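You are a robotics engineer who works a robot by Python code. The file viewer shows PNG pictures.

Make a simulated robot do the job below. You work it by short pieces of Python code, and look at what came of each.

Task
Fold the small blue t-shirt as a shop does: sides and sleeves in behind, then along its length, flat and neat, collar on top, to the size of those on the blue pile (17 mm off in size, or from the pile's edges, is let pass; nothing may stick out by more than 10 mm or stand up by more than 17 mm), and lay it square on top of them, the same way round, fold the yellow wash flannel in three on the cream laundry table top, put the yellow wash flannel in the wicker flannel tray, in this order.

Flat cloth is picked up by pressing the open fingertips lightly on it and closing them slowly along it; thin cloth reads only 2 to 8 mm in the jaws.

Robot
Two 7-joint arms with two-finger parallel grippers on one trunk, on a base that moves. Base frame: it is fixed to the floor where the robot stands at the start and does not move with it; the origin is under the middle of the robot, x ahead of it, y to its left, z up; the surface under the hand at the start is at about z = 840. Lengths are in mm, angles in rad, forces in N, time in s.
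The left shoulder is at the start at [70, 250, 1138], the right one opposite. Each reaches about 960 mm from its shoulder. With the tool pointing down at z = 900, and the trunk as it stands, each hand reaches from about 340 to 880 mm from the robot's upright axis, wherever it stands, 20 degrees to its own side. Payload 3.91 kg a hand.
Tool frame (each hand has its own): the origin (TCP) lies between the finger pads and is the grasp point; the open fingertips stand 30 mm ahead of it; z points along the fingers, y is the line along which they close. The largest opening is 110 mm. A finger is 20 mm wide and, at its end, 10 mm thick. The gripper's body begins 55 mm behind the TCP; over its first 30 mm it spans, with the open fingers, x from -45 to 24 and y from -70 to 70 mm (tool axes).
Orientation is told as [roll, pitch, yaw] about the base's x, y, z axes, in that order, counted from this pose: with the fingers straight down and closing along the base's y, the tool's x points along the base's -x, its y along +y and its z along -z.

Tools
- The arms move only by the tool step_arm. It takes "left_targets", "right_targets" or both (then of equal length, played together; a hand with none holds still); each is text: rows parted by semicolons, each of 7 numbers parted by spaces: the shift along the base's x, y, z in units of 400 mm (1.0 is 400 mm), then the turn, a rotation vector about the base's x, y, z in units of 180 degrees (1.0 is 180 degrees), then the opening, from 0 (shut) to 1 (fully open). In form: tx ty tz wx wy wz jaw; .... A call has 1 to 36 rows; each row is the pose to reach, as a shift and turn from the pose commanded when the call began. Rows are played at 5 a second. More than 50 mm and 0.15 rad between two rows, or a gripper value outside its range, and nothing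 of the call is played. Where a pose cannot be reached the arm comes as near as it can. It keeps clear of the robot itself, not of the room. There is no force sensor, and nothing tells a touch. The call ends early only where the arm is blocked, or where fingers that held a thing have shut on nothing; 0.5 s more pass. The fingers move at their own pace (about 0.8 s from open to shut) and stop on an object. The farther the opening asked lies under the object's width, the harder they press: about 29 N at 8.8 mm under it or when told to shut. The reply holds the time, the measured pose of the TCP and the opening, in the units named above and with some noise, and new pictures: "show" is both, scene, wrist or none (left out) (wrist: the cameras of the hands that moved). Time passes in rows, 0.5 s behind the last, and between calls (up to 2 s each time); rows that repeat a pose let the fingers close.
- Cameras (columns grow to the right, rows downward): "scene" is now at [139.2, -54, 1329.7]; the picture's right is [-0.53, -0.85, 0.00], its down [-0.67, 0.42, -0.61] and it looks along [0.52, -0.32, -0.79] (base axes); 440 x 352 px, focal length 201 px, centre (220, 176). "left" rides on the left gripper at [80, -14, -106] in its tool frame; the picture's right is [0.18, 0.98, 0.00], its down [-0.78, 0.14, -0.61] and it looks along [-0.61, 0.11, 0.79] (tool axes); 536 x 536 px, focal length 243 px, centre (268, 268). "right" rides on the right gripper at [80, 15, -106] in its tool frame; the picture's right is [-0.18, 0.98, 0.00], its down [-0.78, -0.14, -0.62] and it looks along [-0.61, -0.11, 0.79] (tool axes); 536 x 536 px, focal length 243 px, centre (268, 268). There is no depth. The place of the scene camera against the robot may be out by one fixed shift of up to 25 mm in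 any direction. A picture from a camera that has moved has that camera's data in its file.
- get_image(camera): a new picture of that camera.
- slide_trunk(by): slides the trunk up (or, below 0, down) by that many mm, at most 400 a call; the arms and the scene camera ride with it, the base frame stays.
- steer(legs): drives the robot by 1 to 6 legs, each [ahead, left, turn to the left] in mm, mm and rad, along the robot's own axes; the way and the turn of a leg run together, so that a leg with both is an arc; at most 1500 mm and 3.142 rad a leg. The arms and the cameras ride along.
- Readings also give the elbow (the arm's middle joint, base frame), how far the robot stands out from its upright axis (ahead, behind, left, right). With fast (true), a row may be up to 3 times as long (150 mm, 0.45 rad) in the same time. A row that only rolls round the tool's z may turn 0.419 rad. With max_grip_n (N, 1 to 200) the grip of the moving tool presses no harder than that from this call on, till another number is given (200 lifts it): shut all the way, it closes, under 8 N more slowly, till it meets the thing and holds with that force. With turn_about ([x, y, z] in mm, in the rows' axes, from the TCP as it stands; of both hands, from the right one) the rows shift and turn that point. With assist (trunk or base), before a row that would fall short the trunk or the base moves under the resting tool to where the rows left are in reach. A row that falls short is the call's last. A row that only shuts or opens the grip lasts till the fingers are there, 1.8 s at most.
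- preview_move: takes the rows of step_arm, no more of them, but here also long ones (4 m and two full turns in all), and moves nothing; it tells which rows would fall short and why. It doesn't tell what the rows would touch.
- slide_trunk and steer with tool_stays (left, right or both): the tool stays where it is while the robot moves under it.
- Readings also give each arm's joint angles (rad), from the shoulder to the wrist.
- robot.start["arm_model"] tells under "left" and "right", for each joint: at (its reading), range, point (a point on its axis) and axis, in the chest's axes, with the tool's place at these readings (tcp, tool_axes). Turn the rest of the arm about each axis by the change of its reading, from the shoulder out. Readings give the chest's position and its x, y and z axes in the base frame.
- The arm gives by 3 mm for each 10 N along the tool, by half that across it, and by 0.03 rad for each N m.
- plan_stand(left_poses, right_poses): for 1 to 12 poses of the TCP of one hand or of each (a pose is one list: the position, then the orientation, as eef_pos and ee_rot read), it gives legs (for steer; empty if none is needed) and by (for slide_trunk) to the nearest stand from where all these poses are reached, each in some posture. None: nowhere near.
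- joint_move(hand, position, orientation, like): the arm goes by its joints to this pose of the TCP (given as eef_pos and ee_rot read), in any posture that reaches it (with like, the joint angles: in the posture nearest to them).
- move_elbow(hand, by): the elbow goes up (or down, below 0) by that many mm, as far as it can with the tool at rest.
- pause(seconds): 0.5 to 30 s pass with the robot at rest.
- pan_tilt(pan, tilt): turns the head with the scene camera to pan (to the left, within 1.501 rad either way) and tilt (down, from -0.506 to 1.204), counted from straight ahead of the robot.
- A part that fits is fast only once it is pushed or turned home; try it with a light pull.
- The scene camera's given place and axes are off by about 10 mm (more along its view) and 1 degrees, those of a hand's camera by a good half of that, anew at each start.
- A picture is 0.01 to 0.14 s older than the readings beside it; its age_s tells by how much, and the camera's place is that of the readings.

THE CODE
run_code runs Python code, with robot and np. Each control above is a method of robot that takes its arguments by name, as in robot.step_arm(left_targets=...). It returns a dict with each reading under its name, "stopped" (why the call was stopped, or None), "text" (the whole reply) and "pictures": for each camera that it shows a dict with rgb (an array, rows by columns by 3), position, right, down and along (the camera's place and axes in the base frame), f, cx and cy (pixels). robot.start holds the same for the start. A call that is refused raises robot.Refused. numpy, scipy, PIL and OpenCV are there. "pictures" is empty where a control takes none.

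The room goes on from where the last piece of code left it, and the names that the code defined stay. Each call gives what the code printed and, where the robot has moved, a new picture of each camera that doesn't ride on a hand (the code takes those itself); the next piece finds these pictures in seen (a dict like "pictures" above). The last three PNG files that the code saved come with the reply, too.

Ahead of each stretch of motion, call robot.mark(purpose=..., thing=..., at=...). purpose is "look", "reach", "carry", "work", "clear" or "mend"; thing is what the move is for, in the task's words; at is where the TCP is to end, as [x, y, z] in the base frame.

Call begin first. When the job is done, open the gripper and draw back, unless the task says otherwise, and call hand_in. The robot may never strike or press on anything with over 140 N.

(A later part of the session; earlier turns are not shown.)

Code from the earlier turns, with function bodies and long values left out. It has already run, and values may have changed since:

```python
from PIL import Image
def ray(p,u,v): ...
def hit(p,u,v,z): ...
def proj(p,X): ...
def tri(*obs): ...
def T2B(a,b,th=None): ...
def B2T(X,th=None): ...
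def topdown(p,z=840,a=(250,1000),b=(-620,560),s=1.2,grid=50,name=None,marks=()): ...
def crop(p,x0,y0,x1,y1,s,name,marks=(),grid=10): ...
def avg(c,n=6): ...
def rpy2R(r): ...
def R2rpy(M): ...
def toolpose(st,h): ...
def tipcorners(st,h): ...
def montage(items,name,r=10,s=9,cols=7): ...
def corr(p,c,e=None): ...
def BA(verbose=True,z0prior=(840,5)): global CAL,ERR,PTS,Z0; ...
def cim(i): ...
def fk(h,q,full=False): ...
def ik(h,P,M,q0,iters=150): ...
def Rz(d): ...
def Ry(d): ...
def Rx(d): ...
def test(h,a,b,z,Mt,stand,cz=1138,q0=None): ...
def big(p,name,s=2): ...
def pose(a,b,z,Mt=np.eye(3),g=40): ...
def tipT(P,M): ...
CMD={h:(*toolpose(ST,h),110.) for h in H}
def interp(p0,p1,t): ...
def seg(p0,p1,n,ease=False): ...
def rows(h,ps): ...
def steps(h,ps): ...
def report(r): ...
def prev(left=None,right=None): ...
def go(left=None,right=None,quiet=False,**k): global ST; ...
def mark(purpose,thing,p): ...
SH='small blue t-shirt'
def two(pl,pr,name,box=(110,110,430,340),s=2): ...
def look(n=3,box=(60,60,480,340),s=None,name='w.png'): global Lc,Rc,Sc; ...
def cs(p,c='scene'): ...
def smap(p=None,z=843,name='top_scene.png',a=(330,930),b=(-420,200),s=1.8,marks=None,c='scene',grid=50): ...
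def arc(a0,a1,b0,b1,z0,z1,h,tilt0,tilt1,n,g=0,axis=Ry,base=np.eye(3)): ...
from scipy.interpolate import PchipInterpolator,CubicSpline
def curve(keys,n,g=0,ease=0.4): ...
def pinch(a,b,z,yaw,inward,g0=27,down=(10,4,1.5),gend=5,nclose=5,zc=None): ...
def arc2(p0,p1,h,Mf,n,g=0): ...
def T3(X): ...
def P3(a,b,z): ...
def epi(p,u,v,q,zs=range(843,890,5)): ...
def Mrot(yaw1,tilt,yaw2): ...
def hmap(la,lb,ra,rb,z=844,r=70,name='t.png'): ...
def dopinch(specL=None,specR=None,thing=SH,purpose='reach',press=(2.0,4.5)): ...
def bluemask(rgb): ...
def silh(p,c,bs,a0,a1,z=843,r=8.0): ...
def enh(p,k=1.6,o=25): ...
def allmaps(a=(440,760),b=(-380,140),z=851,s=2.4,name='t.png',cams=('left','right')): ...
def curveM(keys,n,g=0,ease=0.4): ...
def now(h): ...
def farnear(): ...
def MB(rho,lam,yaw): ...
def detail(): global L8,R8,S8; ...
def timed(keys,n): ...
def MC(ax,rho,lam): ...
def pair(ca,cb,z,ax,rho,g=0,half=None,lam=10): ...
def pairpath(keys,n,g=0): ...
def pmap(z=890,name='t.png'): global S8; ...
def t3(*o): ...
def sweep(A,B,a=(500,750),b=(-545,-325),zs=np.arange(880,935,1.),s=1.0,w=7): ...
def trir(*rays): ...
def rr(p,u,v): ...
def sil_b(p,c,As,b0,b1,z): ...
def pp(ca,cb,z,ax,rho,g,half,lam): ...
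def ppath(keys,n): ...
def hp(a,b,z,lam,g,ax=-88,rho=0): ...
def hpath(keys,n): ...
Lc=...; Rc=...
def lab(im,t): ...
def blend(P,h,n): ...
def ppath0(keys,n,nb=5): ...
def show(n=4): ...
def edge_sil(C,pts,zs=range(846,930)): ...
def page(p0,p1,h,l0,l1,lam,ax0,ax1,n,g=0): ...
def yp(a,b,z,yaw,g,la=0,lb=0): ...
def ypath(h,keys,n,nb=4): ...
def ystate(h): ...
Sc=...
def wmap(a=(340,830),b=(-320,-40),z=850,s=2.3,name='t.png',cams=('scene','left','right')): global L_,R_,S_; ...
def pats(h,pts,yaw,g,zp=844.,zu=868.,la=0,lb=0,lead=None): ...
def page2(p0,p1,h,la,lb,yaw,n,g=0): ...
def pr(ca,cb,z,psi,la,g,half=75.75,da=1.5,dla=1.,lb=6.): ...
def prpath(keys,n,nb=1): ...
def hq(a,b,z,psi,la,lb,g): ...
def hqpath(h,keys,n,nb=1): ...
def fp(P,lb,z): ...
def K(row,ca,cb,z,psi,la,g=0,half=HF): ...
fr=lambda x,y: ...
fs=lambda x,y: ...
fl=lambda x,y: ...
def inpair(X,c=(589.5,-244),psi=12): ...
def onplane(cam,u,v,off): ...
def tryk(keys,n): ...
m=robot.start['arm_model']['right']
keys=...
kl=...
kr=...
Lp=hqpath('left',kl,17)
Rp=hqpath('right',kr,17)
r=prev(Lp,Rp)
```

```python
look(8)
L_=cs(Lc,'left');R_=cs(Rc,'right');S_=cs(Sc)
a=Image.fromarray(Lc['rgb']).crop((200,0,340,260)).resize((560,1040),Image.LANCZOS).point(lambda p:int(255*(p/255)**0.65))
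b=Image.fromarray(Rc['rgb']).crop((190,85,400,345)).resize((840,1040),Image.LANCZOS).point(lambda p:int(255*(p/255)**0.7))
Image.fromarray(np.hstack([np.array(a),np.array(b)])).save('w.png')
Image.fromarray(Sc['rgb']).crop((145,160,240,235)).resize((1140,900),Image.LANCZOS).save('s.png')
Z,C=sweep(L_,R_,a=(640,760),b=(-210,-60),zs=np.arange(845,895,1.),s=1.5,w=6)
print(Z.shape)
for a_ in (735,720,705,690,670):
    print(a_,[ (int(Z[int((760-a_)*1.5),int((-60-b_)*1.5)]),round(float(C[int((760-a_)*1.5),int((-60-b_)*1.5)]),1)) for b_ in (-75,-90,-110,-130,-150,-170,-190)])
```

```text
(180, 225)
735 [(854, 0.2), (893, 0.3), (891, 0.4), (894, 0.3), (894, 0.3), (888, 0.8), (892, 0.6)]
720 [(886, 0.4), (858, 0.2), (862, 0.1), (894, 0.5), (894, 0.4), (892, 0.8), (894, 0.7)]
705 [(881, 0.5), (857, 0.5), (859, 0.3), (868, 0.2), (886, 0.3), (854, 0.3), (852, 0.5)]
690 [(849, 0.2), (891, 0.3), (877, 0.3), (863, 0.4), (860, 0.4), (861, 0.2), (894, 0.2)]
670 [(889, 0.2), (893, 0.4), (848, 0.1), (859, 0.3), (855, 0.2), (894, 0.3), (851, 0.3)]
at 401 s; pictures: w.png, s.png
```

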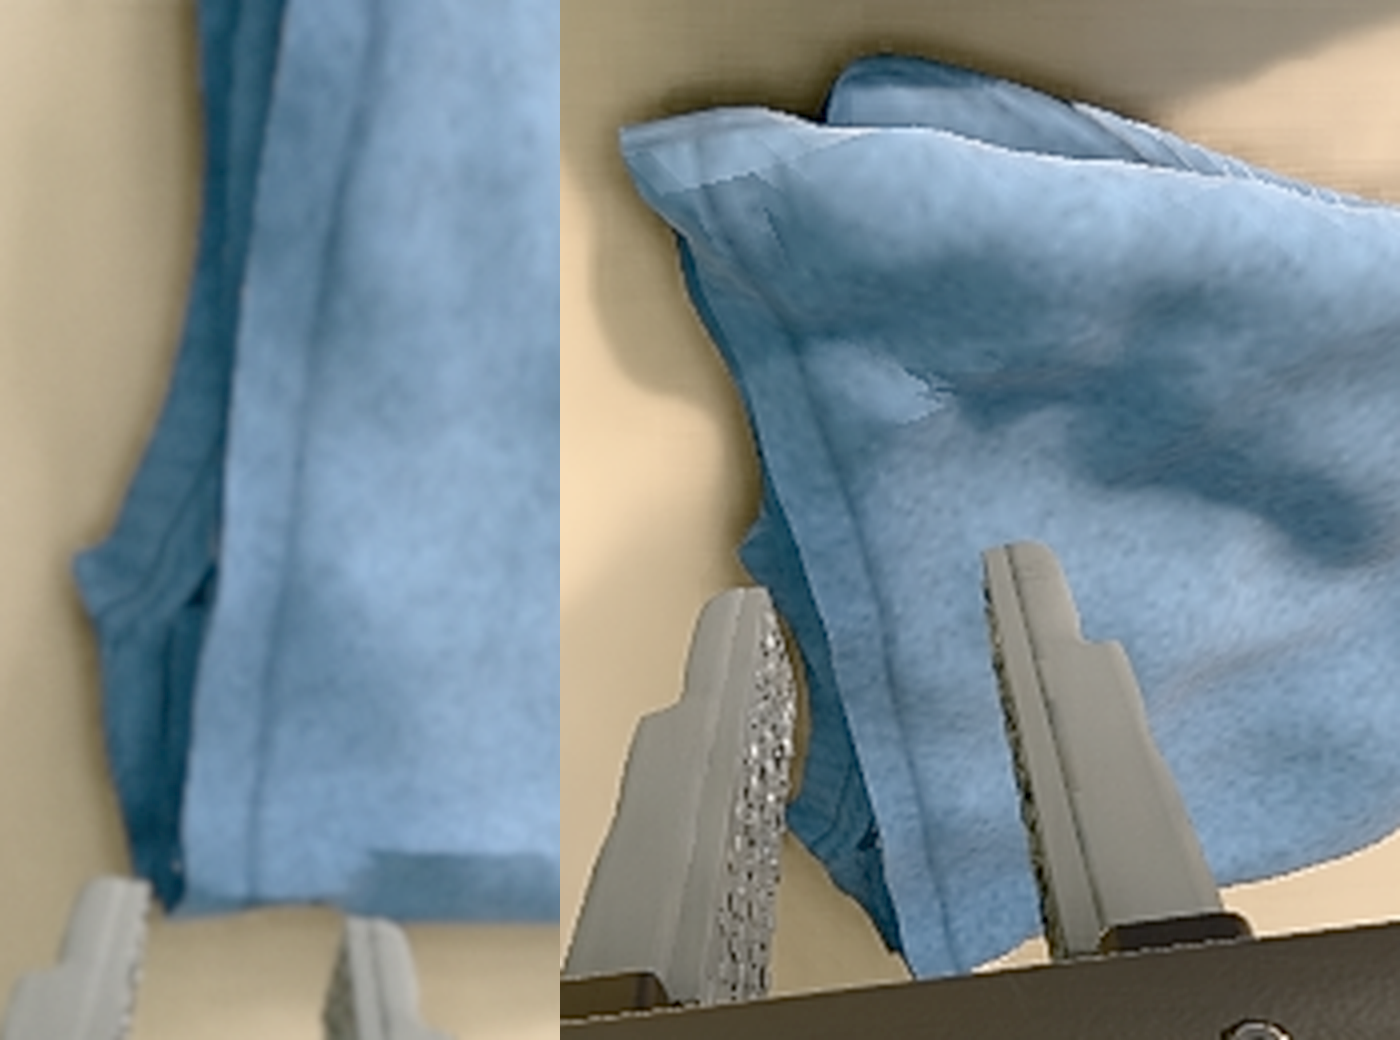

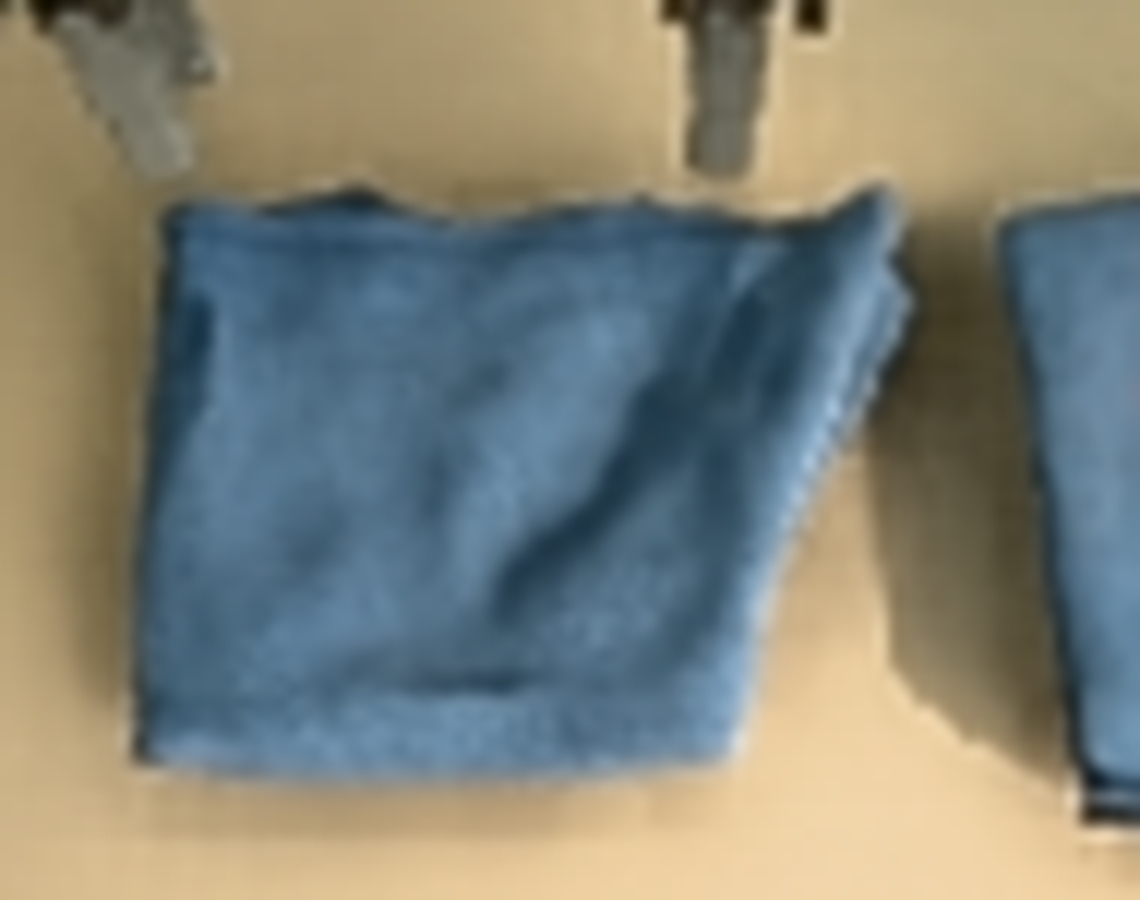

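```python
fl=lambda x,y:(200+x/4,y/4);fr=lambda x,y:(190+(x-560)/4,85+y/4);fs=lambda x,y:(145+x/12,160+y/12)
print('hemL',t3((L_,*fl(185,905)),(S_,*fs(168,207))))
print('hemL',t3((L_,*fl(185,905)),(R_,*fr(925,1000))))
print('hemR',t3((R_,*fr(622,130)),(S_,*fs(885,187))))
print('neckL',t3((L_,*fl(75,558)),(R_,*fr(788,825))),t3((L_,*fl(75,558)),(S_,*fs(355,187))))
print('neckR',t3((R_,*fr(738,548)),(S_,*fs(642,198))))
print('shR',t3((R_,*fr(860,58)),(S_,*fs(912,300))))
# hem edge: wrist cameras fix a, the scene ray fixes z
for p in [(185,880),(200,700),(222,560),(235,380),(255,180),(285,10)]:
    print(p,[T3(hit(L_,*fl(*p),z)).round(0)[:2] for z in (855,870,885)])
for p in [(190,205),(260,210),(360,215),(470,222),(600,210),(720,222),(800,225)]:
    print('S',p,[T3(hit(S_,*fs(*p),z)).round(0)[:2] for z in (855,870,885)])
for p in [(640,180),(690,245),(740,360),(790,520),(850,720)]:
    print('R',p,[T3(hit(R_,*fr(*p),z)).round(0)[:2] for z in (855,870,885)])
```

```text
hemL (array([724.8, -70.7, 876.5]), [2.4, 2.4])
hemL (array([728.9, -80.1, 891.8]), [1.9, 1.9])
hemR (array([ 747.5, -303.6,  848.8]), [0.6, 0.6])
neckL (array([ 755.3, -132.8,  858. ]), [2.1, 2.1]) (array([ 752.2, -126.8,  850.7]), [5.0, 5.0])
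neckR (array([ 748.8, -218.8,  845.6]), [0.9, 0.9])
shR (array([ 704.6, -308.3,  844.2]), [2.5, 2.5])
(185, 880) [array([722., -70.]), array([725., -76.]), array([727., -82.])]
(200, 700) [array([ 725., -110.]), array([ 727., -114.]), array([ 729., -117.])]
(222, 560) [array([ 725., -137.]), array([ 727., -138.]), array([ 729., -140.])]
(235, 380) [array([ 728., -166.]), array([ 730., -165.]), array([ 732., -164.])]
(255, 180) [array([ 730., -193.]), array([ 731., -190.]), array([ 733., -188.])]
(285, 10) [array([ 729., -213.]), array([ 731., -209.]), array([ 732., -205.])]
S (190, 205) [array([742., -68.]), array([731., -73.]), array([720., -78.])]
S (260, 210) [array([740., -92.]), array([728., -96.]), array([ 717., -101.])]
S (360, 215) [array([ 736., -126.]), array([ 725., -129.]), array([ 714., -133.])]
S (470, 222) [array([ 732., -163.]), array([ 721., -166.]), array([ 710., -169.])]
S (600, 210) [array([ 736., -206.]), array([ 725., -208.]), array([ 714., -210.])]
S (720, 222) [array([ 730., -247.]), array([ 719., -248.]), array([ 708., -249.])]
S (800, 225) [array([ 728., -274.]), array([ 717., -274.]), array([ 706., -274.])]
R (640, 180) [array([ 746., -298.]), array([ 745., -301.]), array([ 744., -305.])]
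R (690, 245) [array([ 741., -286.]), array([ 740., -291.]), array([ 740., -295.])]
R (740, 360) [array([ 738., -264.]), array([ 737., -271.]), array([ 737., -277.])]
R (790, 520) [array([ 736., -228.]), array([ 735., -237.]), array([ 735., -246.])]
R (850, 720) [array([ 733., -165.]), array([ 733., -179.]), array([ 733., -193.])]
at 401 s; pictures: none, as the robot has not moved
```

```python
kl=[(0,725,-88,925,0,8,7,30),(4,745,-104,905,0,28,7,27),(6,735,-108,889,0,34,7,26),(9,718,-109,865,0,35,7,26)]
kr=[(0,725,-252,925,0,8,-7,30),(4,738,-283,890,0,7,-7,28),(6,738,-289,864,0,7,-7,28),(8,738,-289,848,0,7,-7,28),(9,738,-289,844,0,7,-7,28)]
Lp=hqpath('left',kl,9);Rp=hqpath('right',kr,9)
cl=[hq(718-0.1*i,-109,865+0.6*i,0,35,7,g) for i,g in enumerate((22,18,14,10,6,0),1)]
cr=[hq(738-(28-max(g,5))/2,-289,844,0,la,-7,g) for g,la in zip((23,18,14,10,6,0),(8,9,10,12,13,13))]
r=prev(Lp+cl,Rp+cr)
if 'every row' in r['text']:
    mark('mend',SH,cr[-1]);go(Lp,Rp);show(6)
```

```text
left 15 [14.337  0.105]
right 15 [13.799  0.035]
every row is in reach
left tip [ 716.8 -108.2  865.9] cmd [ 718. -109.  865.] roterr [0.  0.1 0. ] gap 26.7 q [ 1.24  0.21 -1.7   0.64 -1.24  1.7  -1.12]
right tip [ 736.6 -288.1  848.7] cmd [ 738. -289.  844.] roterr [ 0.2 -0.2  0. ] gap 27.6 q [ 0.96  0.18 -1.14  1.07 -2.06  1.51  2.34]
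t 403.7 stopped None chest [-34.6, -283.9, 1318.1]
at 404 s; pictures: scene, w.png
```

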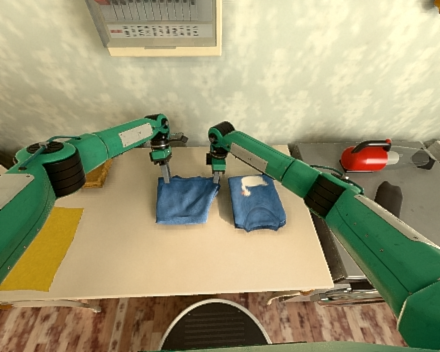

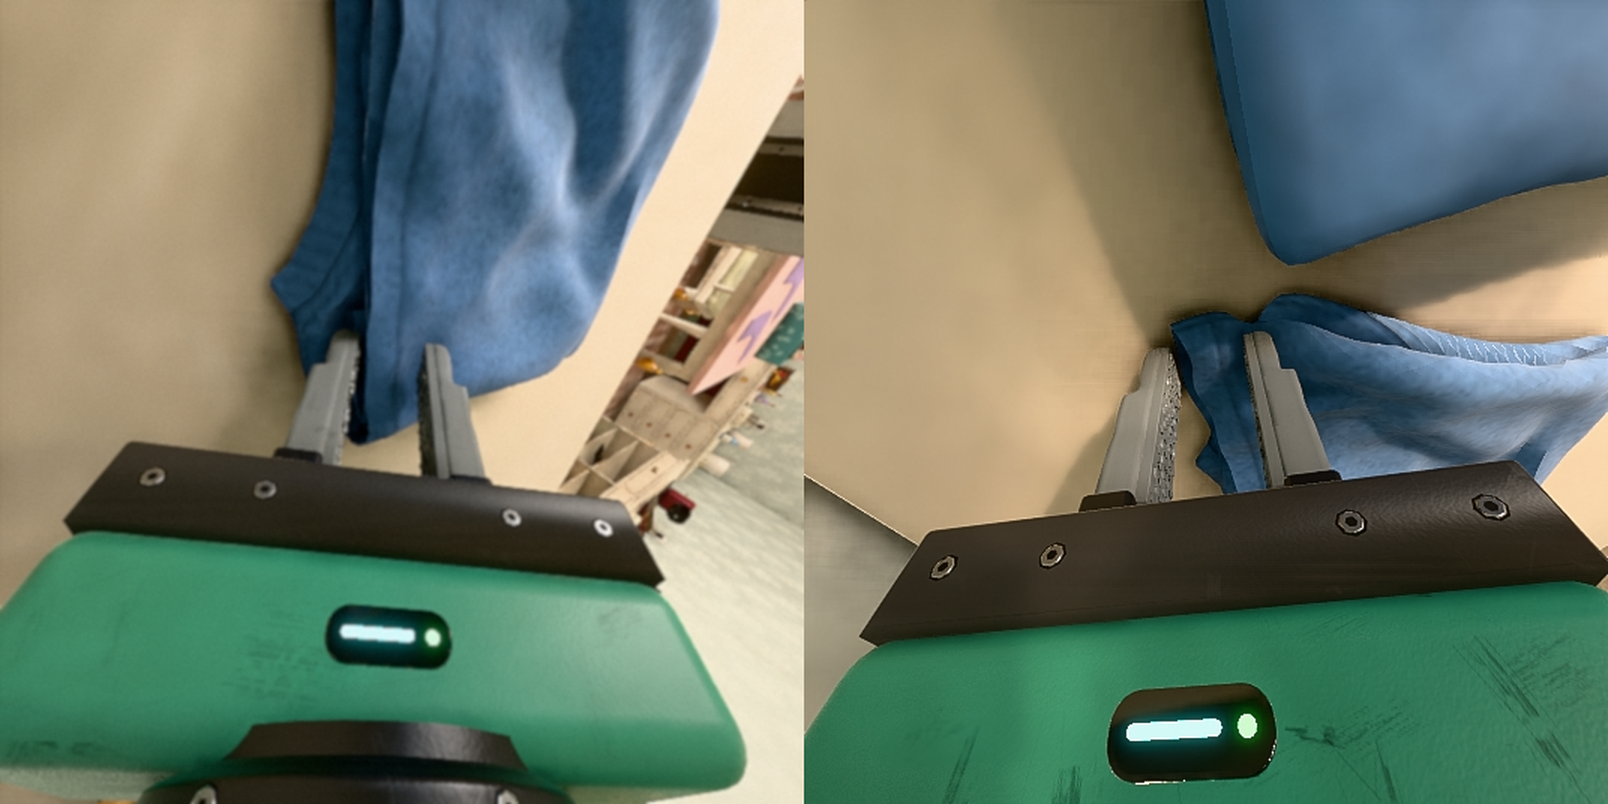

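```python
cr=[hq(738-(28-max(g,5))/2,-289,844,0,la,-7,g) for g,la in zip((23,18,14,10,6,0),(10,12,13,15,16,16))]
ul=[hq(717.4+a,-109,868.6+z,0,35-k,7,0) for a,z,k in ((2,6,1),(5,16,3),(6,28,5),(4,40,7))]
ur=[hq(726.5+a,-289,846+z,0,16,-7,0) for a,z in ((2,9),(5,24),(6,42),(3,60))]
r=prev(cl+ul,cr+ur)
if 'every row' in r['text']:
    go(cl+ul,cr+ur);show(6)
```

```text
left 10 [12.838  0.035]
right 10 [18.248  0.052]
every row is in reach
left tip [ 719.9 -108.   910.1] cmd [ 721.4 -109.   908.6] roterr [ 0.2  0.3 -0. ] gap 2.7 q [ 1.33  0.34 -1.72  0.93 -1.25  1.6  -0.98]
right tip [ 728.3 -287.6  907.5] cmd [ 729.5 -289.   906. ] roterr [ 0.4 -0.   0.2] gap 2.4 q [ 1.04  0.16 -1.1   1.04 -1.92  1.7   2.35]
t 406.5 stopped None chest [-33.2, -283.7, 1317.7]
at 407 s; pictures: scene, w.png
```

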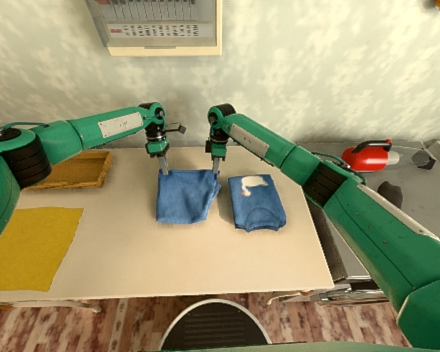

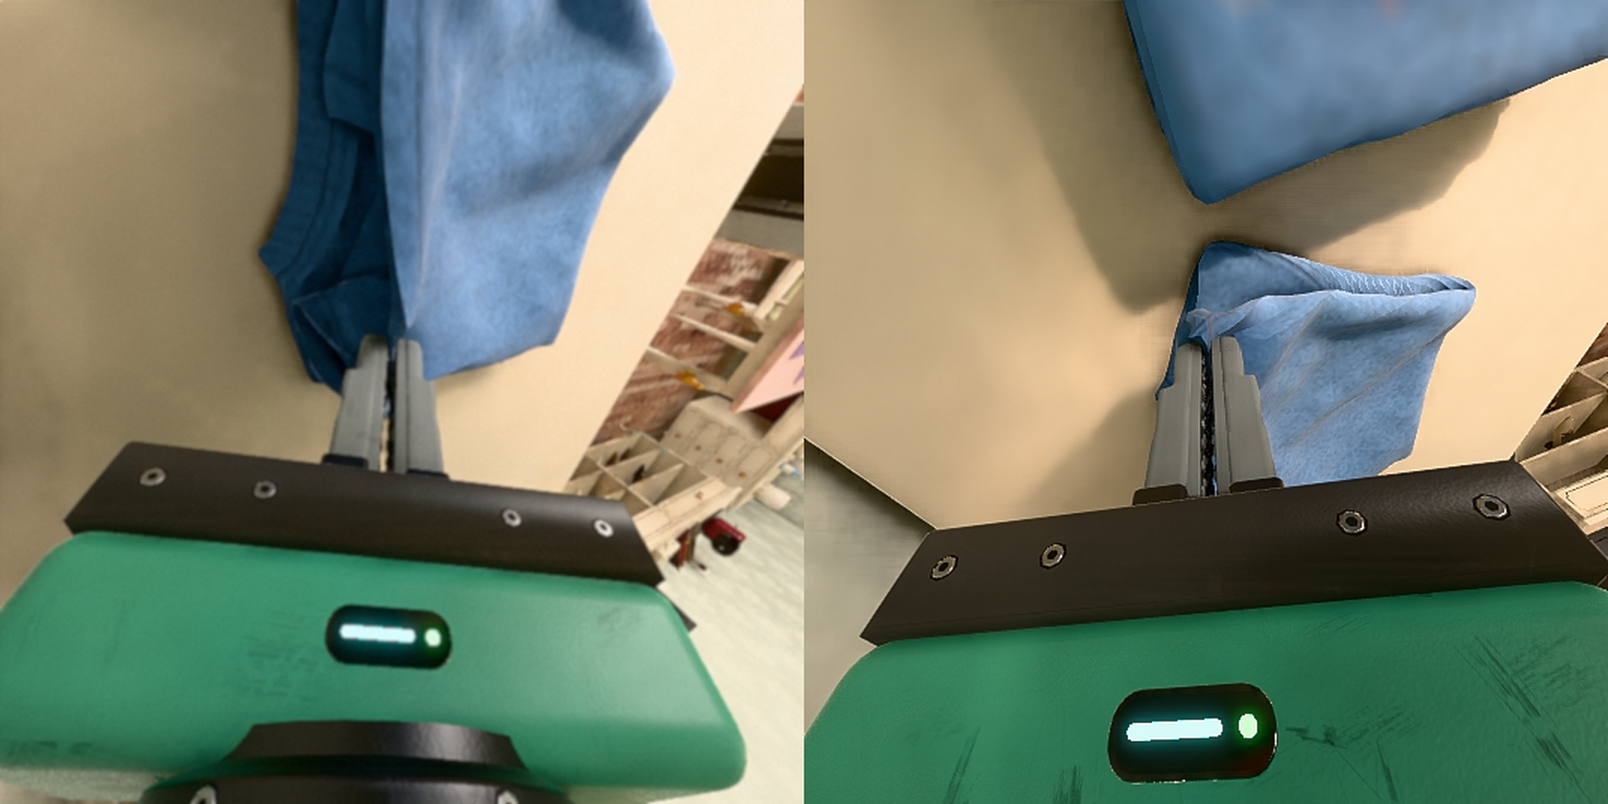

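```python
look(6)
wmap(a=(500,820),b=(-330,-40),z=850,s=1.9)
for h in ('left','right'): print(h,tipT(CMD[h][0],CMD[h][1]).round(1),CMD[h][2])
kl=[(0,721.4,-109,908.6,0,28,7,0),(4,690,-109,955,0,20,7,0),(8,630,-109,988,0,11,7,0),(13,545,-109,995,0,3,7,0),(18,462,-109,965,0,-3,7,0),(22,405,-109,918,0,-6,7,0),(25,375,-109,880,0,-6,7,0),(27,364,-109,858,0,-5,7,0)]
kr=[(0,729.5,-289,906,0,16,-7,0),(4,697,-289,955,0,12,-7,0),(8,634,-289,990,0,7,-7,0),(13,545,-289,998,0,1,-7,0),(18,459,-289,967,0,-4,-7,0),(22,400,-289,919,0,-7,-7,0),(25,369,-289,880,0,-8,-7,0),(27,358,-289,858,0,-8,-7,0)]
Lp=hqpath('left',kl,27);Rp=hqpath('right',kr,27)
r=prev(Lp,Rp)
```

```text
left [ 721.4 -109.   908.6] 0.0
right [ 729.5 -289.   906. ] 0.0
left 27 [19.527  0.041]
right 27 [20.036  0.023]
every row is in reach
at 407 s; pictures: scene, w.png, t.png
```

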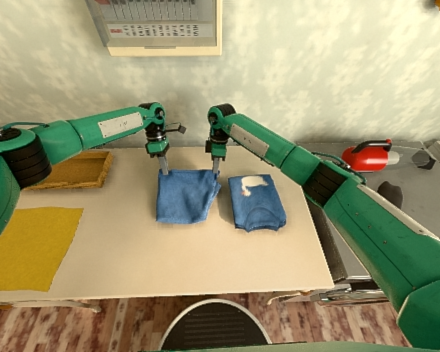

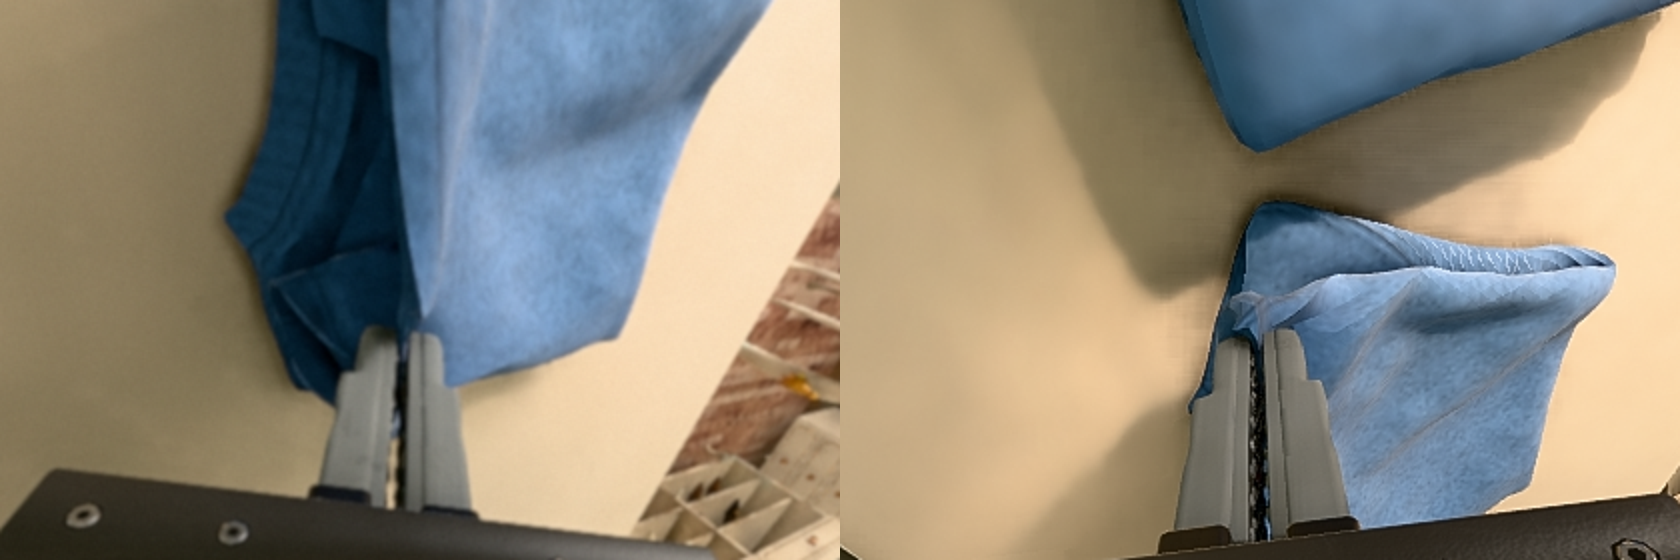

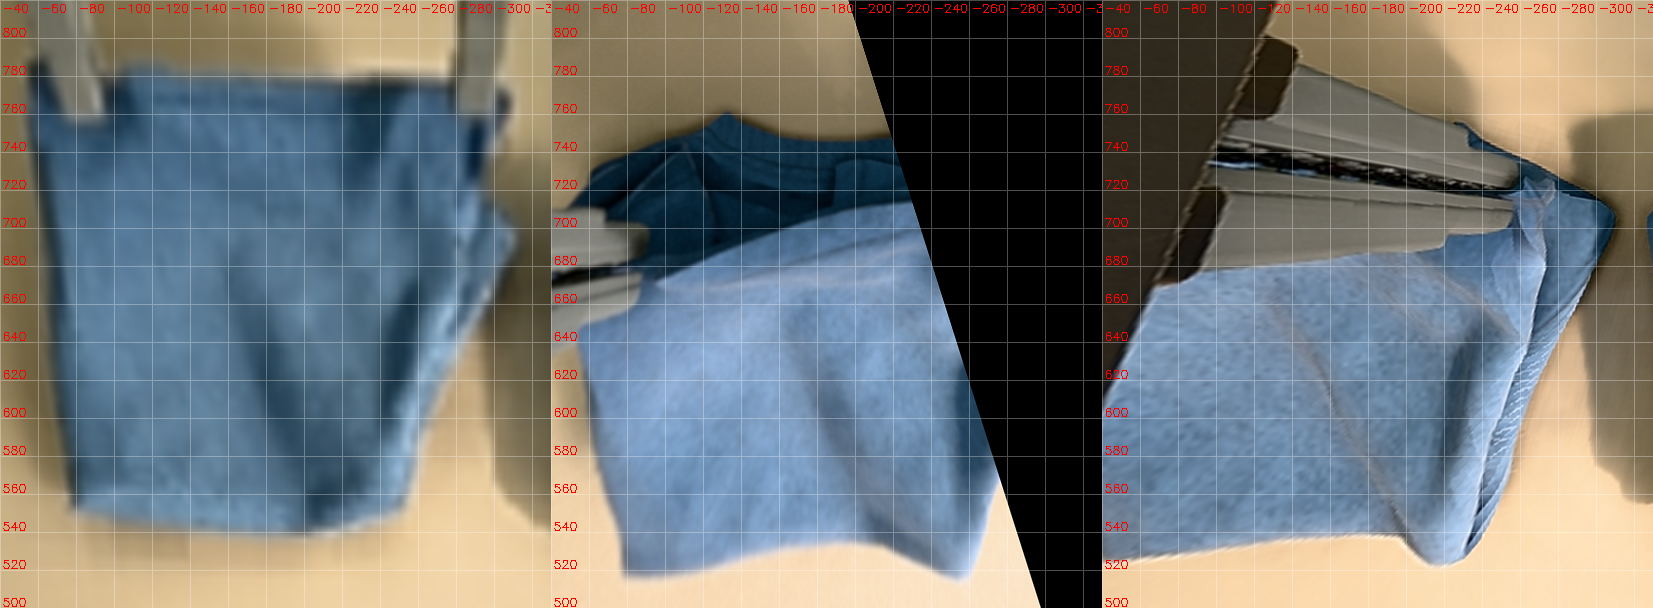

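```python
kl=[(0,721.4,-109,908.6,0,28,7,0),(4,690,-109,955,0,20,7,0),(8,630,-109,988,0,11,7,0),(13,545,-109,995,0,3,7,0),(18,460,-109,965,0,-3,7,0),(22,402,-109,918,0,-6,7,0),(25,371,-109,880,0,-6,7,0),(27,359,-109,857,0,-4,7,0),(29,353,-109,856,0,-2,7,14),(31,340,-109,858,0,2,7,22),(34,335,-109,890,0,5,7,26)]
kr=[(0,729.5,-289,906,0,16,-7,0),(4,697,-289,955,0,12,-7,0),(8,634,-289,990,0,7,-7,0),(13,545,-289,998,0,1,-7,0),(18,457,-289,967,0,-4,-7,0),(22,397,-289,919,0,-7,-7,0),(25,365,-289,880,0,-8,-7,0),(27,353,-289,857,0,-8,-7,0),(29,347,-289,856,0,-7,-7,14),(31,334,-289,858,0,-4,-7,22),(34,329,-289,890,0,0,-7,26)]
Lp=hqpath('left',kl,34);Rp=hqpath('right',kr,34)
r=prev(Lp,Rp)
if 'every row' in r['text']:
    mark('mend',SH,Rp[27]);go(Lp,Rp);show(6)
    wmap(a=(300,800),b=(-350,-40),z=848,s=1.75)
```

```text
left 34 [19.707  0.041]
right 34 [20.216  0.029]
every row is in reach
left tip [ 333.  -108.   891.1] cmd [ 335. -109.  890.] roterr [0.2 0.2 0.3] gap 25.9 q [ 1.17  0.86 -2.    2.46 -2.26  1.22  0.17]
right tip [ 327.8 -287.4  891.9] cmd [ 329. -289.  890.] roterr [ 0.3 -0.2 -0.2] gap 24.1 q [ 0.3   0.38 -1.22  2.35 -2.66  1.92  3.02]
t 414.4 stopped None chest [-36.1, -282.0, 1317.2]
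at 414 s; pictures: scene, w.png, t.png
```

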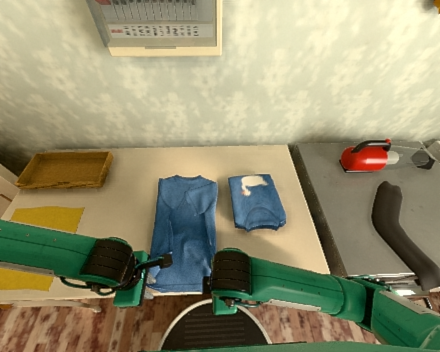

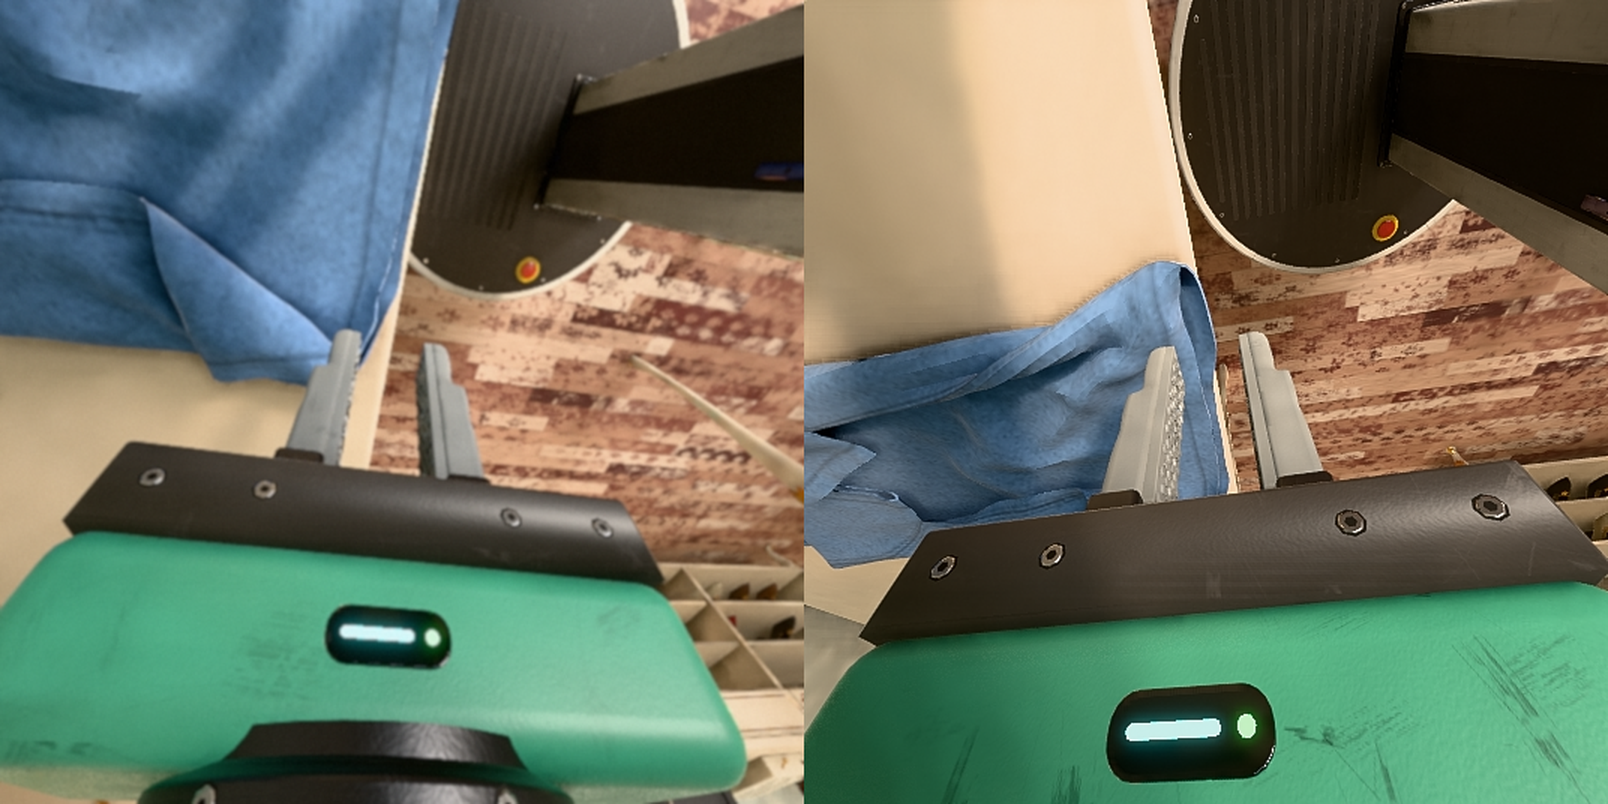

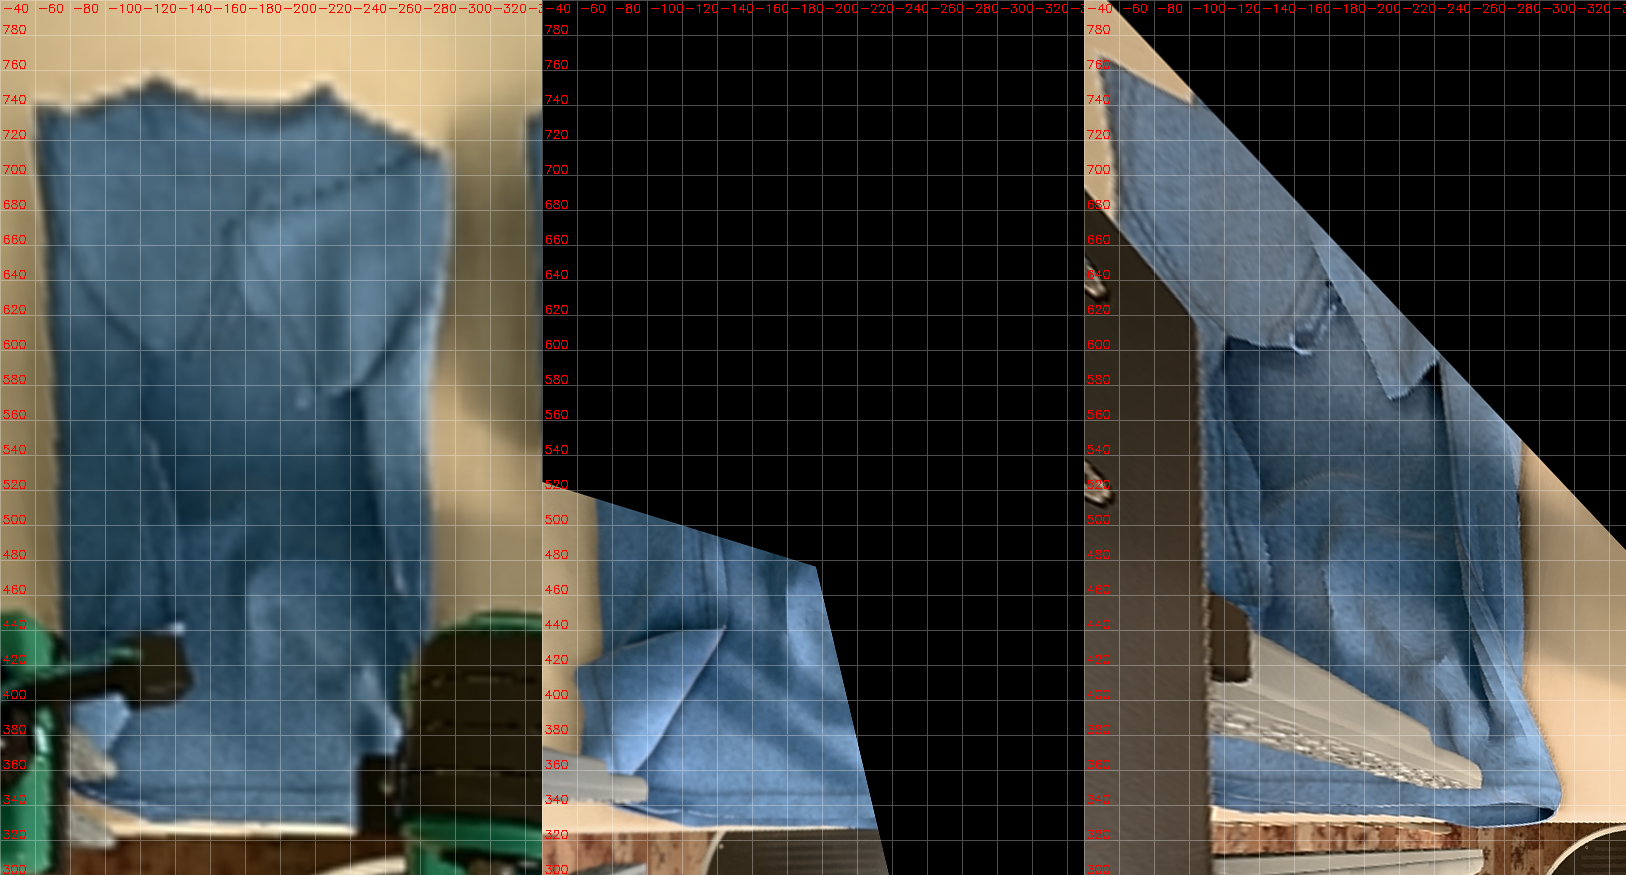

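```python
def ystate(h):
    p=tipT(CMD[h][0],CMD[h][1]);return p
def sync(h): return tipT(CMD[h][0],CMD[h][1])
def yq(h,keys,n,nb=3):
    K_=np.array(keys,float);f=PchipInterpolator(K_[:,0],K_[:,1:],axis=0)
    V=f(np.arange(0,n+1));V[:,3]=0.4*V[:,3]+0.6*np.interp(np.arange(n+1),K_[:,0],K_[:,4])
    return blend([yp(*v) for v in V],h,nb)
Lp=yq('left',[(0,335,-109,890,91,26,5,7),(5,360,-85,922,62,26,5,7),(15,405,-45,915,0,26,2,10)],15)
Rp=yq('right',[(0,329,-289,890,91,26,0,-7),(5,420,-270,945,120,26,0,-7),(15,665,-175,930,180,26,2,-10)],15)
r=prev(Lp,Rp)
if 'every row' in r['text']:
    mark('mend',SH,Rp[-1]);go(Lp,Rp);show(8)
    wmap(a=(300,800),b=(-340,-20),z=850,s=1.75)
```

```text
left 15 [11.476  0.112]
right 15 [31.409  0.105]
every row is in reach
left tip [403.7 -43.8 916.5] cmd [405. -45. 915.] roterr [-0.1 -0.1  0.2] gap 25.9 q [ 1.5   1.07 -2.18  2.4  -2.07  0.99 -1.72]
right tip [ 662.9 -174.2  931.3] cmd [ 665. -175.  930.] roterr [-0.1  0.1 -0.1] gap 24.1 q [ 1.09  0.13 -1.33  1.38 -1.98  1.48  1.19]
t 418.0 stopped None chest [-34.4, -282.1, 1317.7]
at 418 s; pictures: scene, w.png, t.png
```

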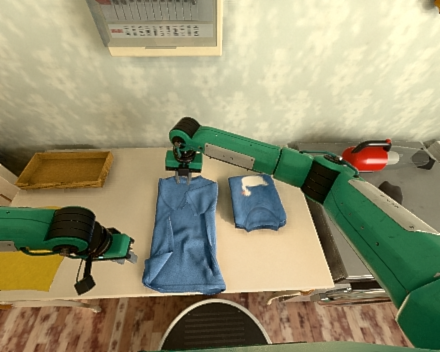

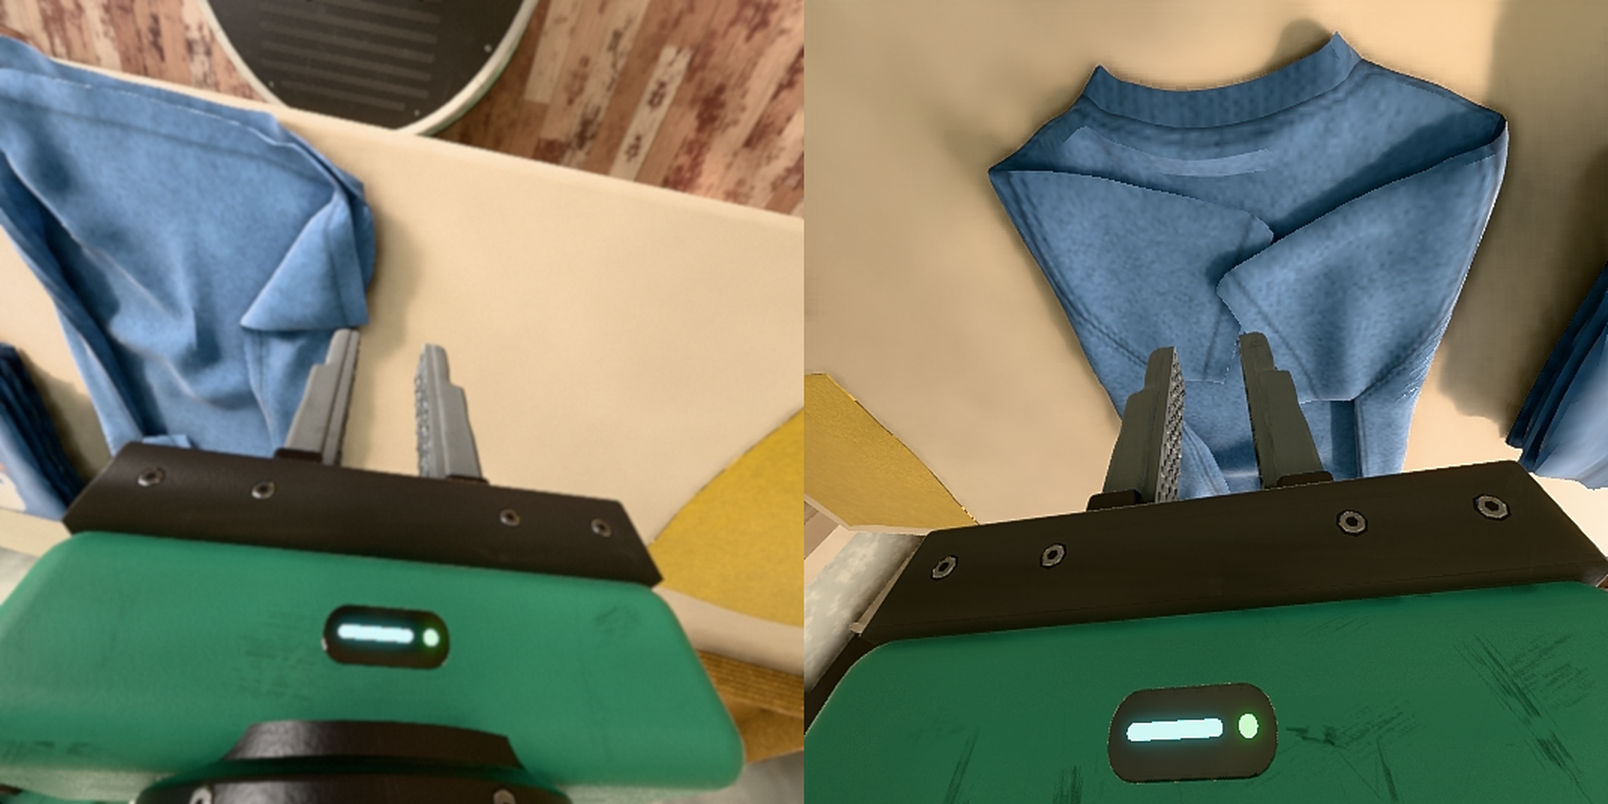

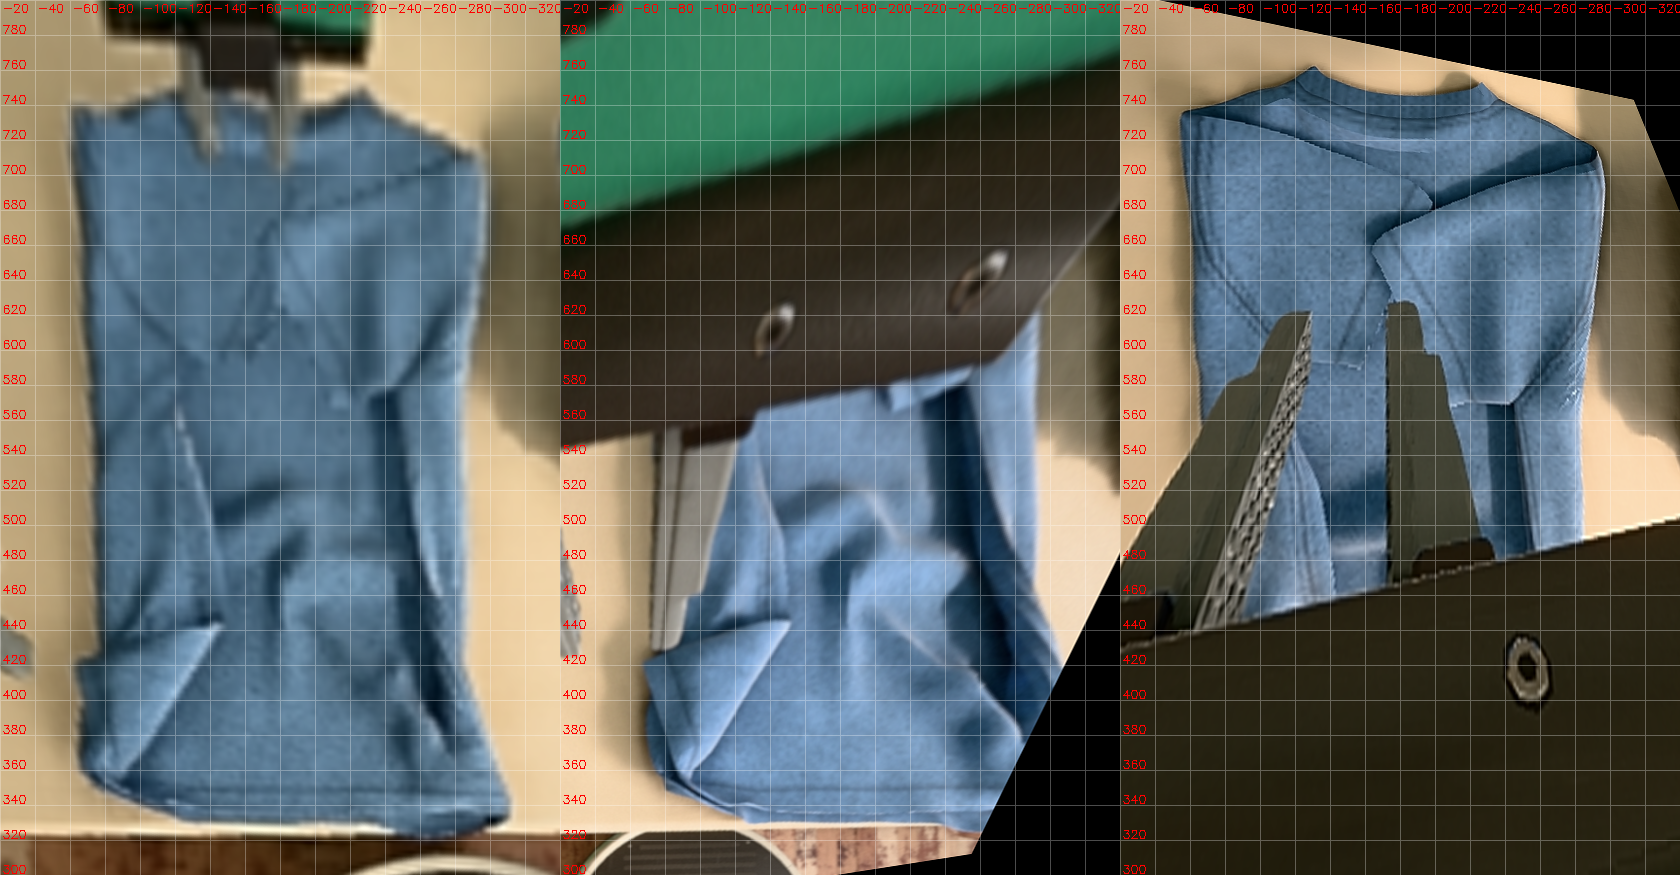

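```python
Image.fromarray(Rc['rgb']).crop((110,10,480,330)).resize((1480,1280),Image.LANCZOS).point(lambda p:int(255*(p/255)**0.8)).save('w.png')
Image.fromarray(Lc['rgb']).crop((0,10,300,320)).resize((1200,1240),Image.LANCZOS).point(lambda p:int(255*(p/255)**0.8)).save('l.png')
Image.fromarray(Sc['rgb']).crop((130,165,240,300)).resize((990,1215),Image.LANCZOS).save('s.png')
print(T3(L_['position']),T3(R_['position']))
```

```text
[ 323.1  -29.4 1054.6] [ 743.3 -206.6 1050.7]
at 418 s; pictures: w.png, l.png, s.png
```

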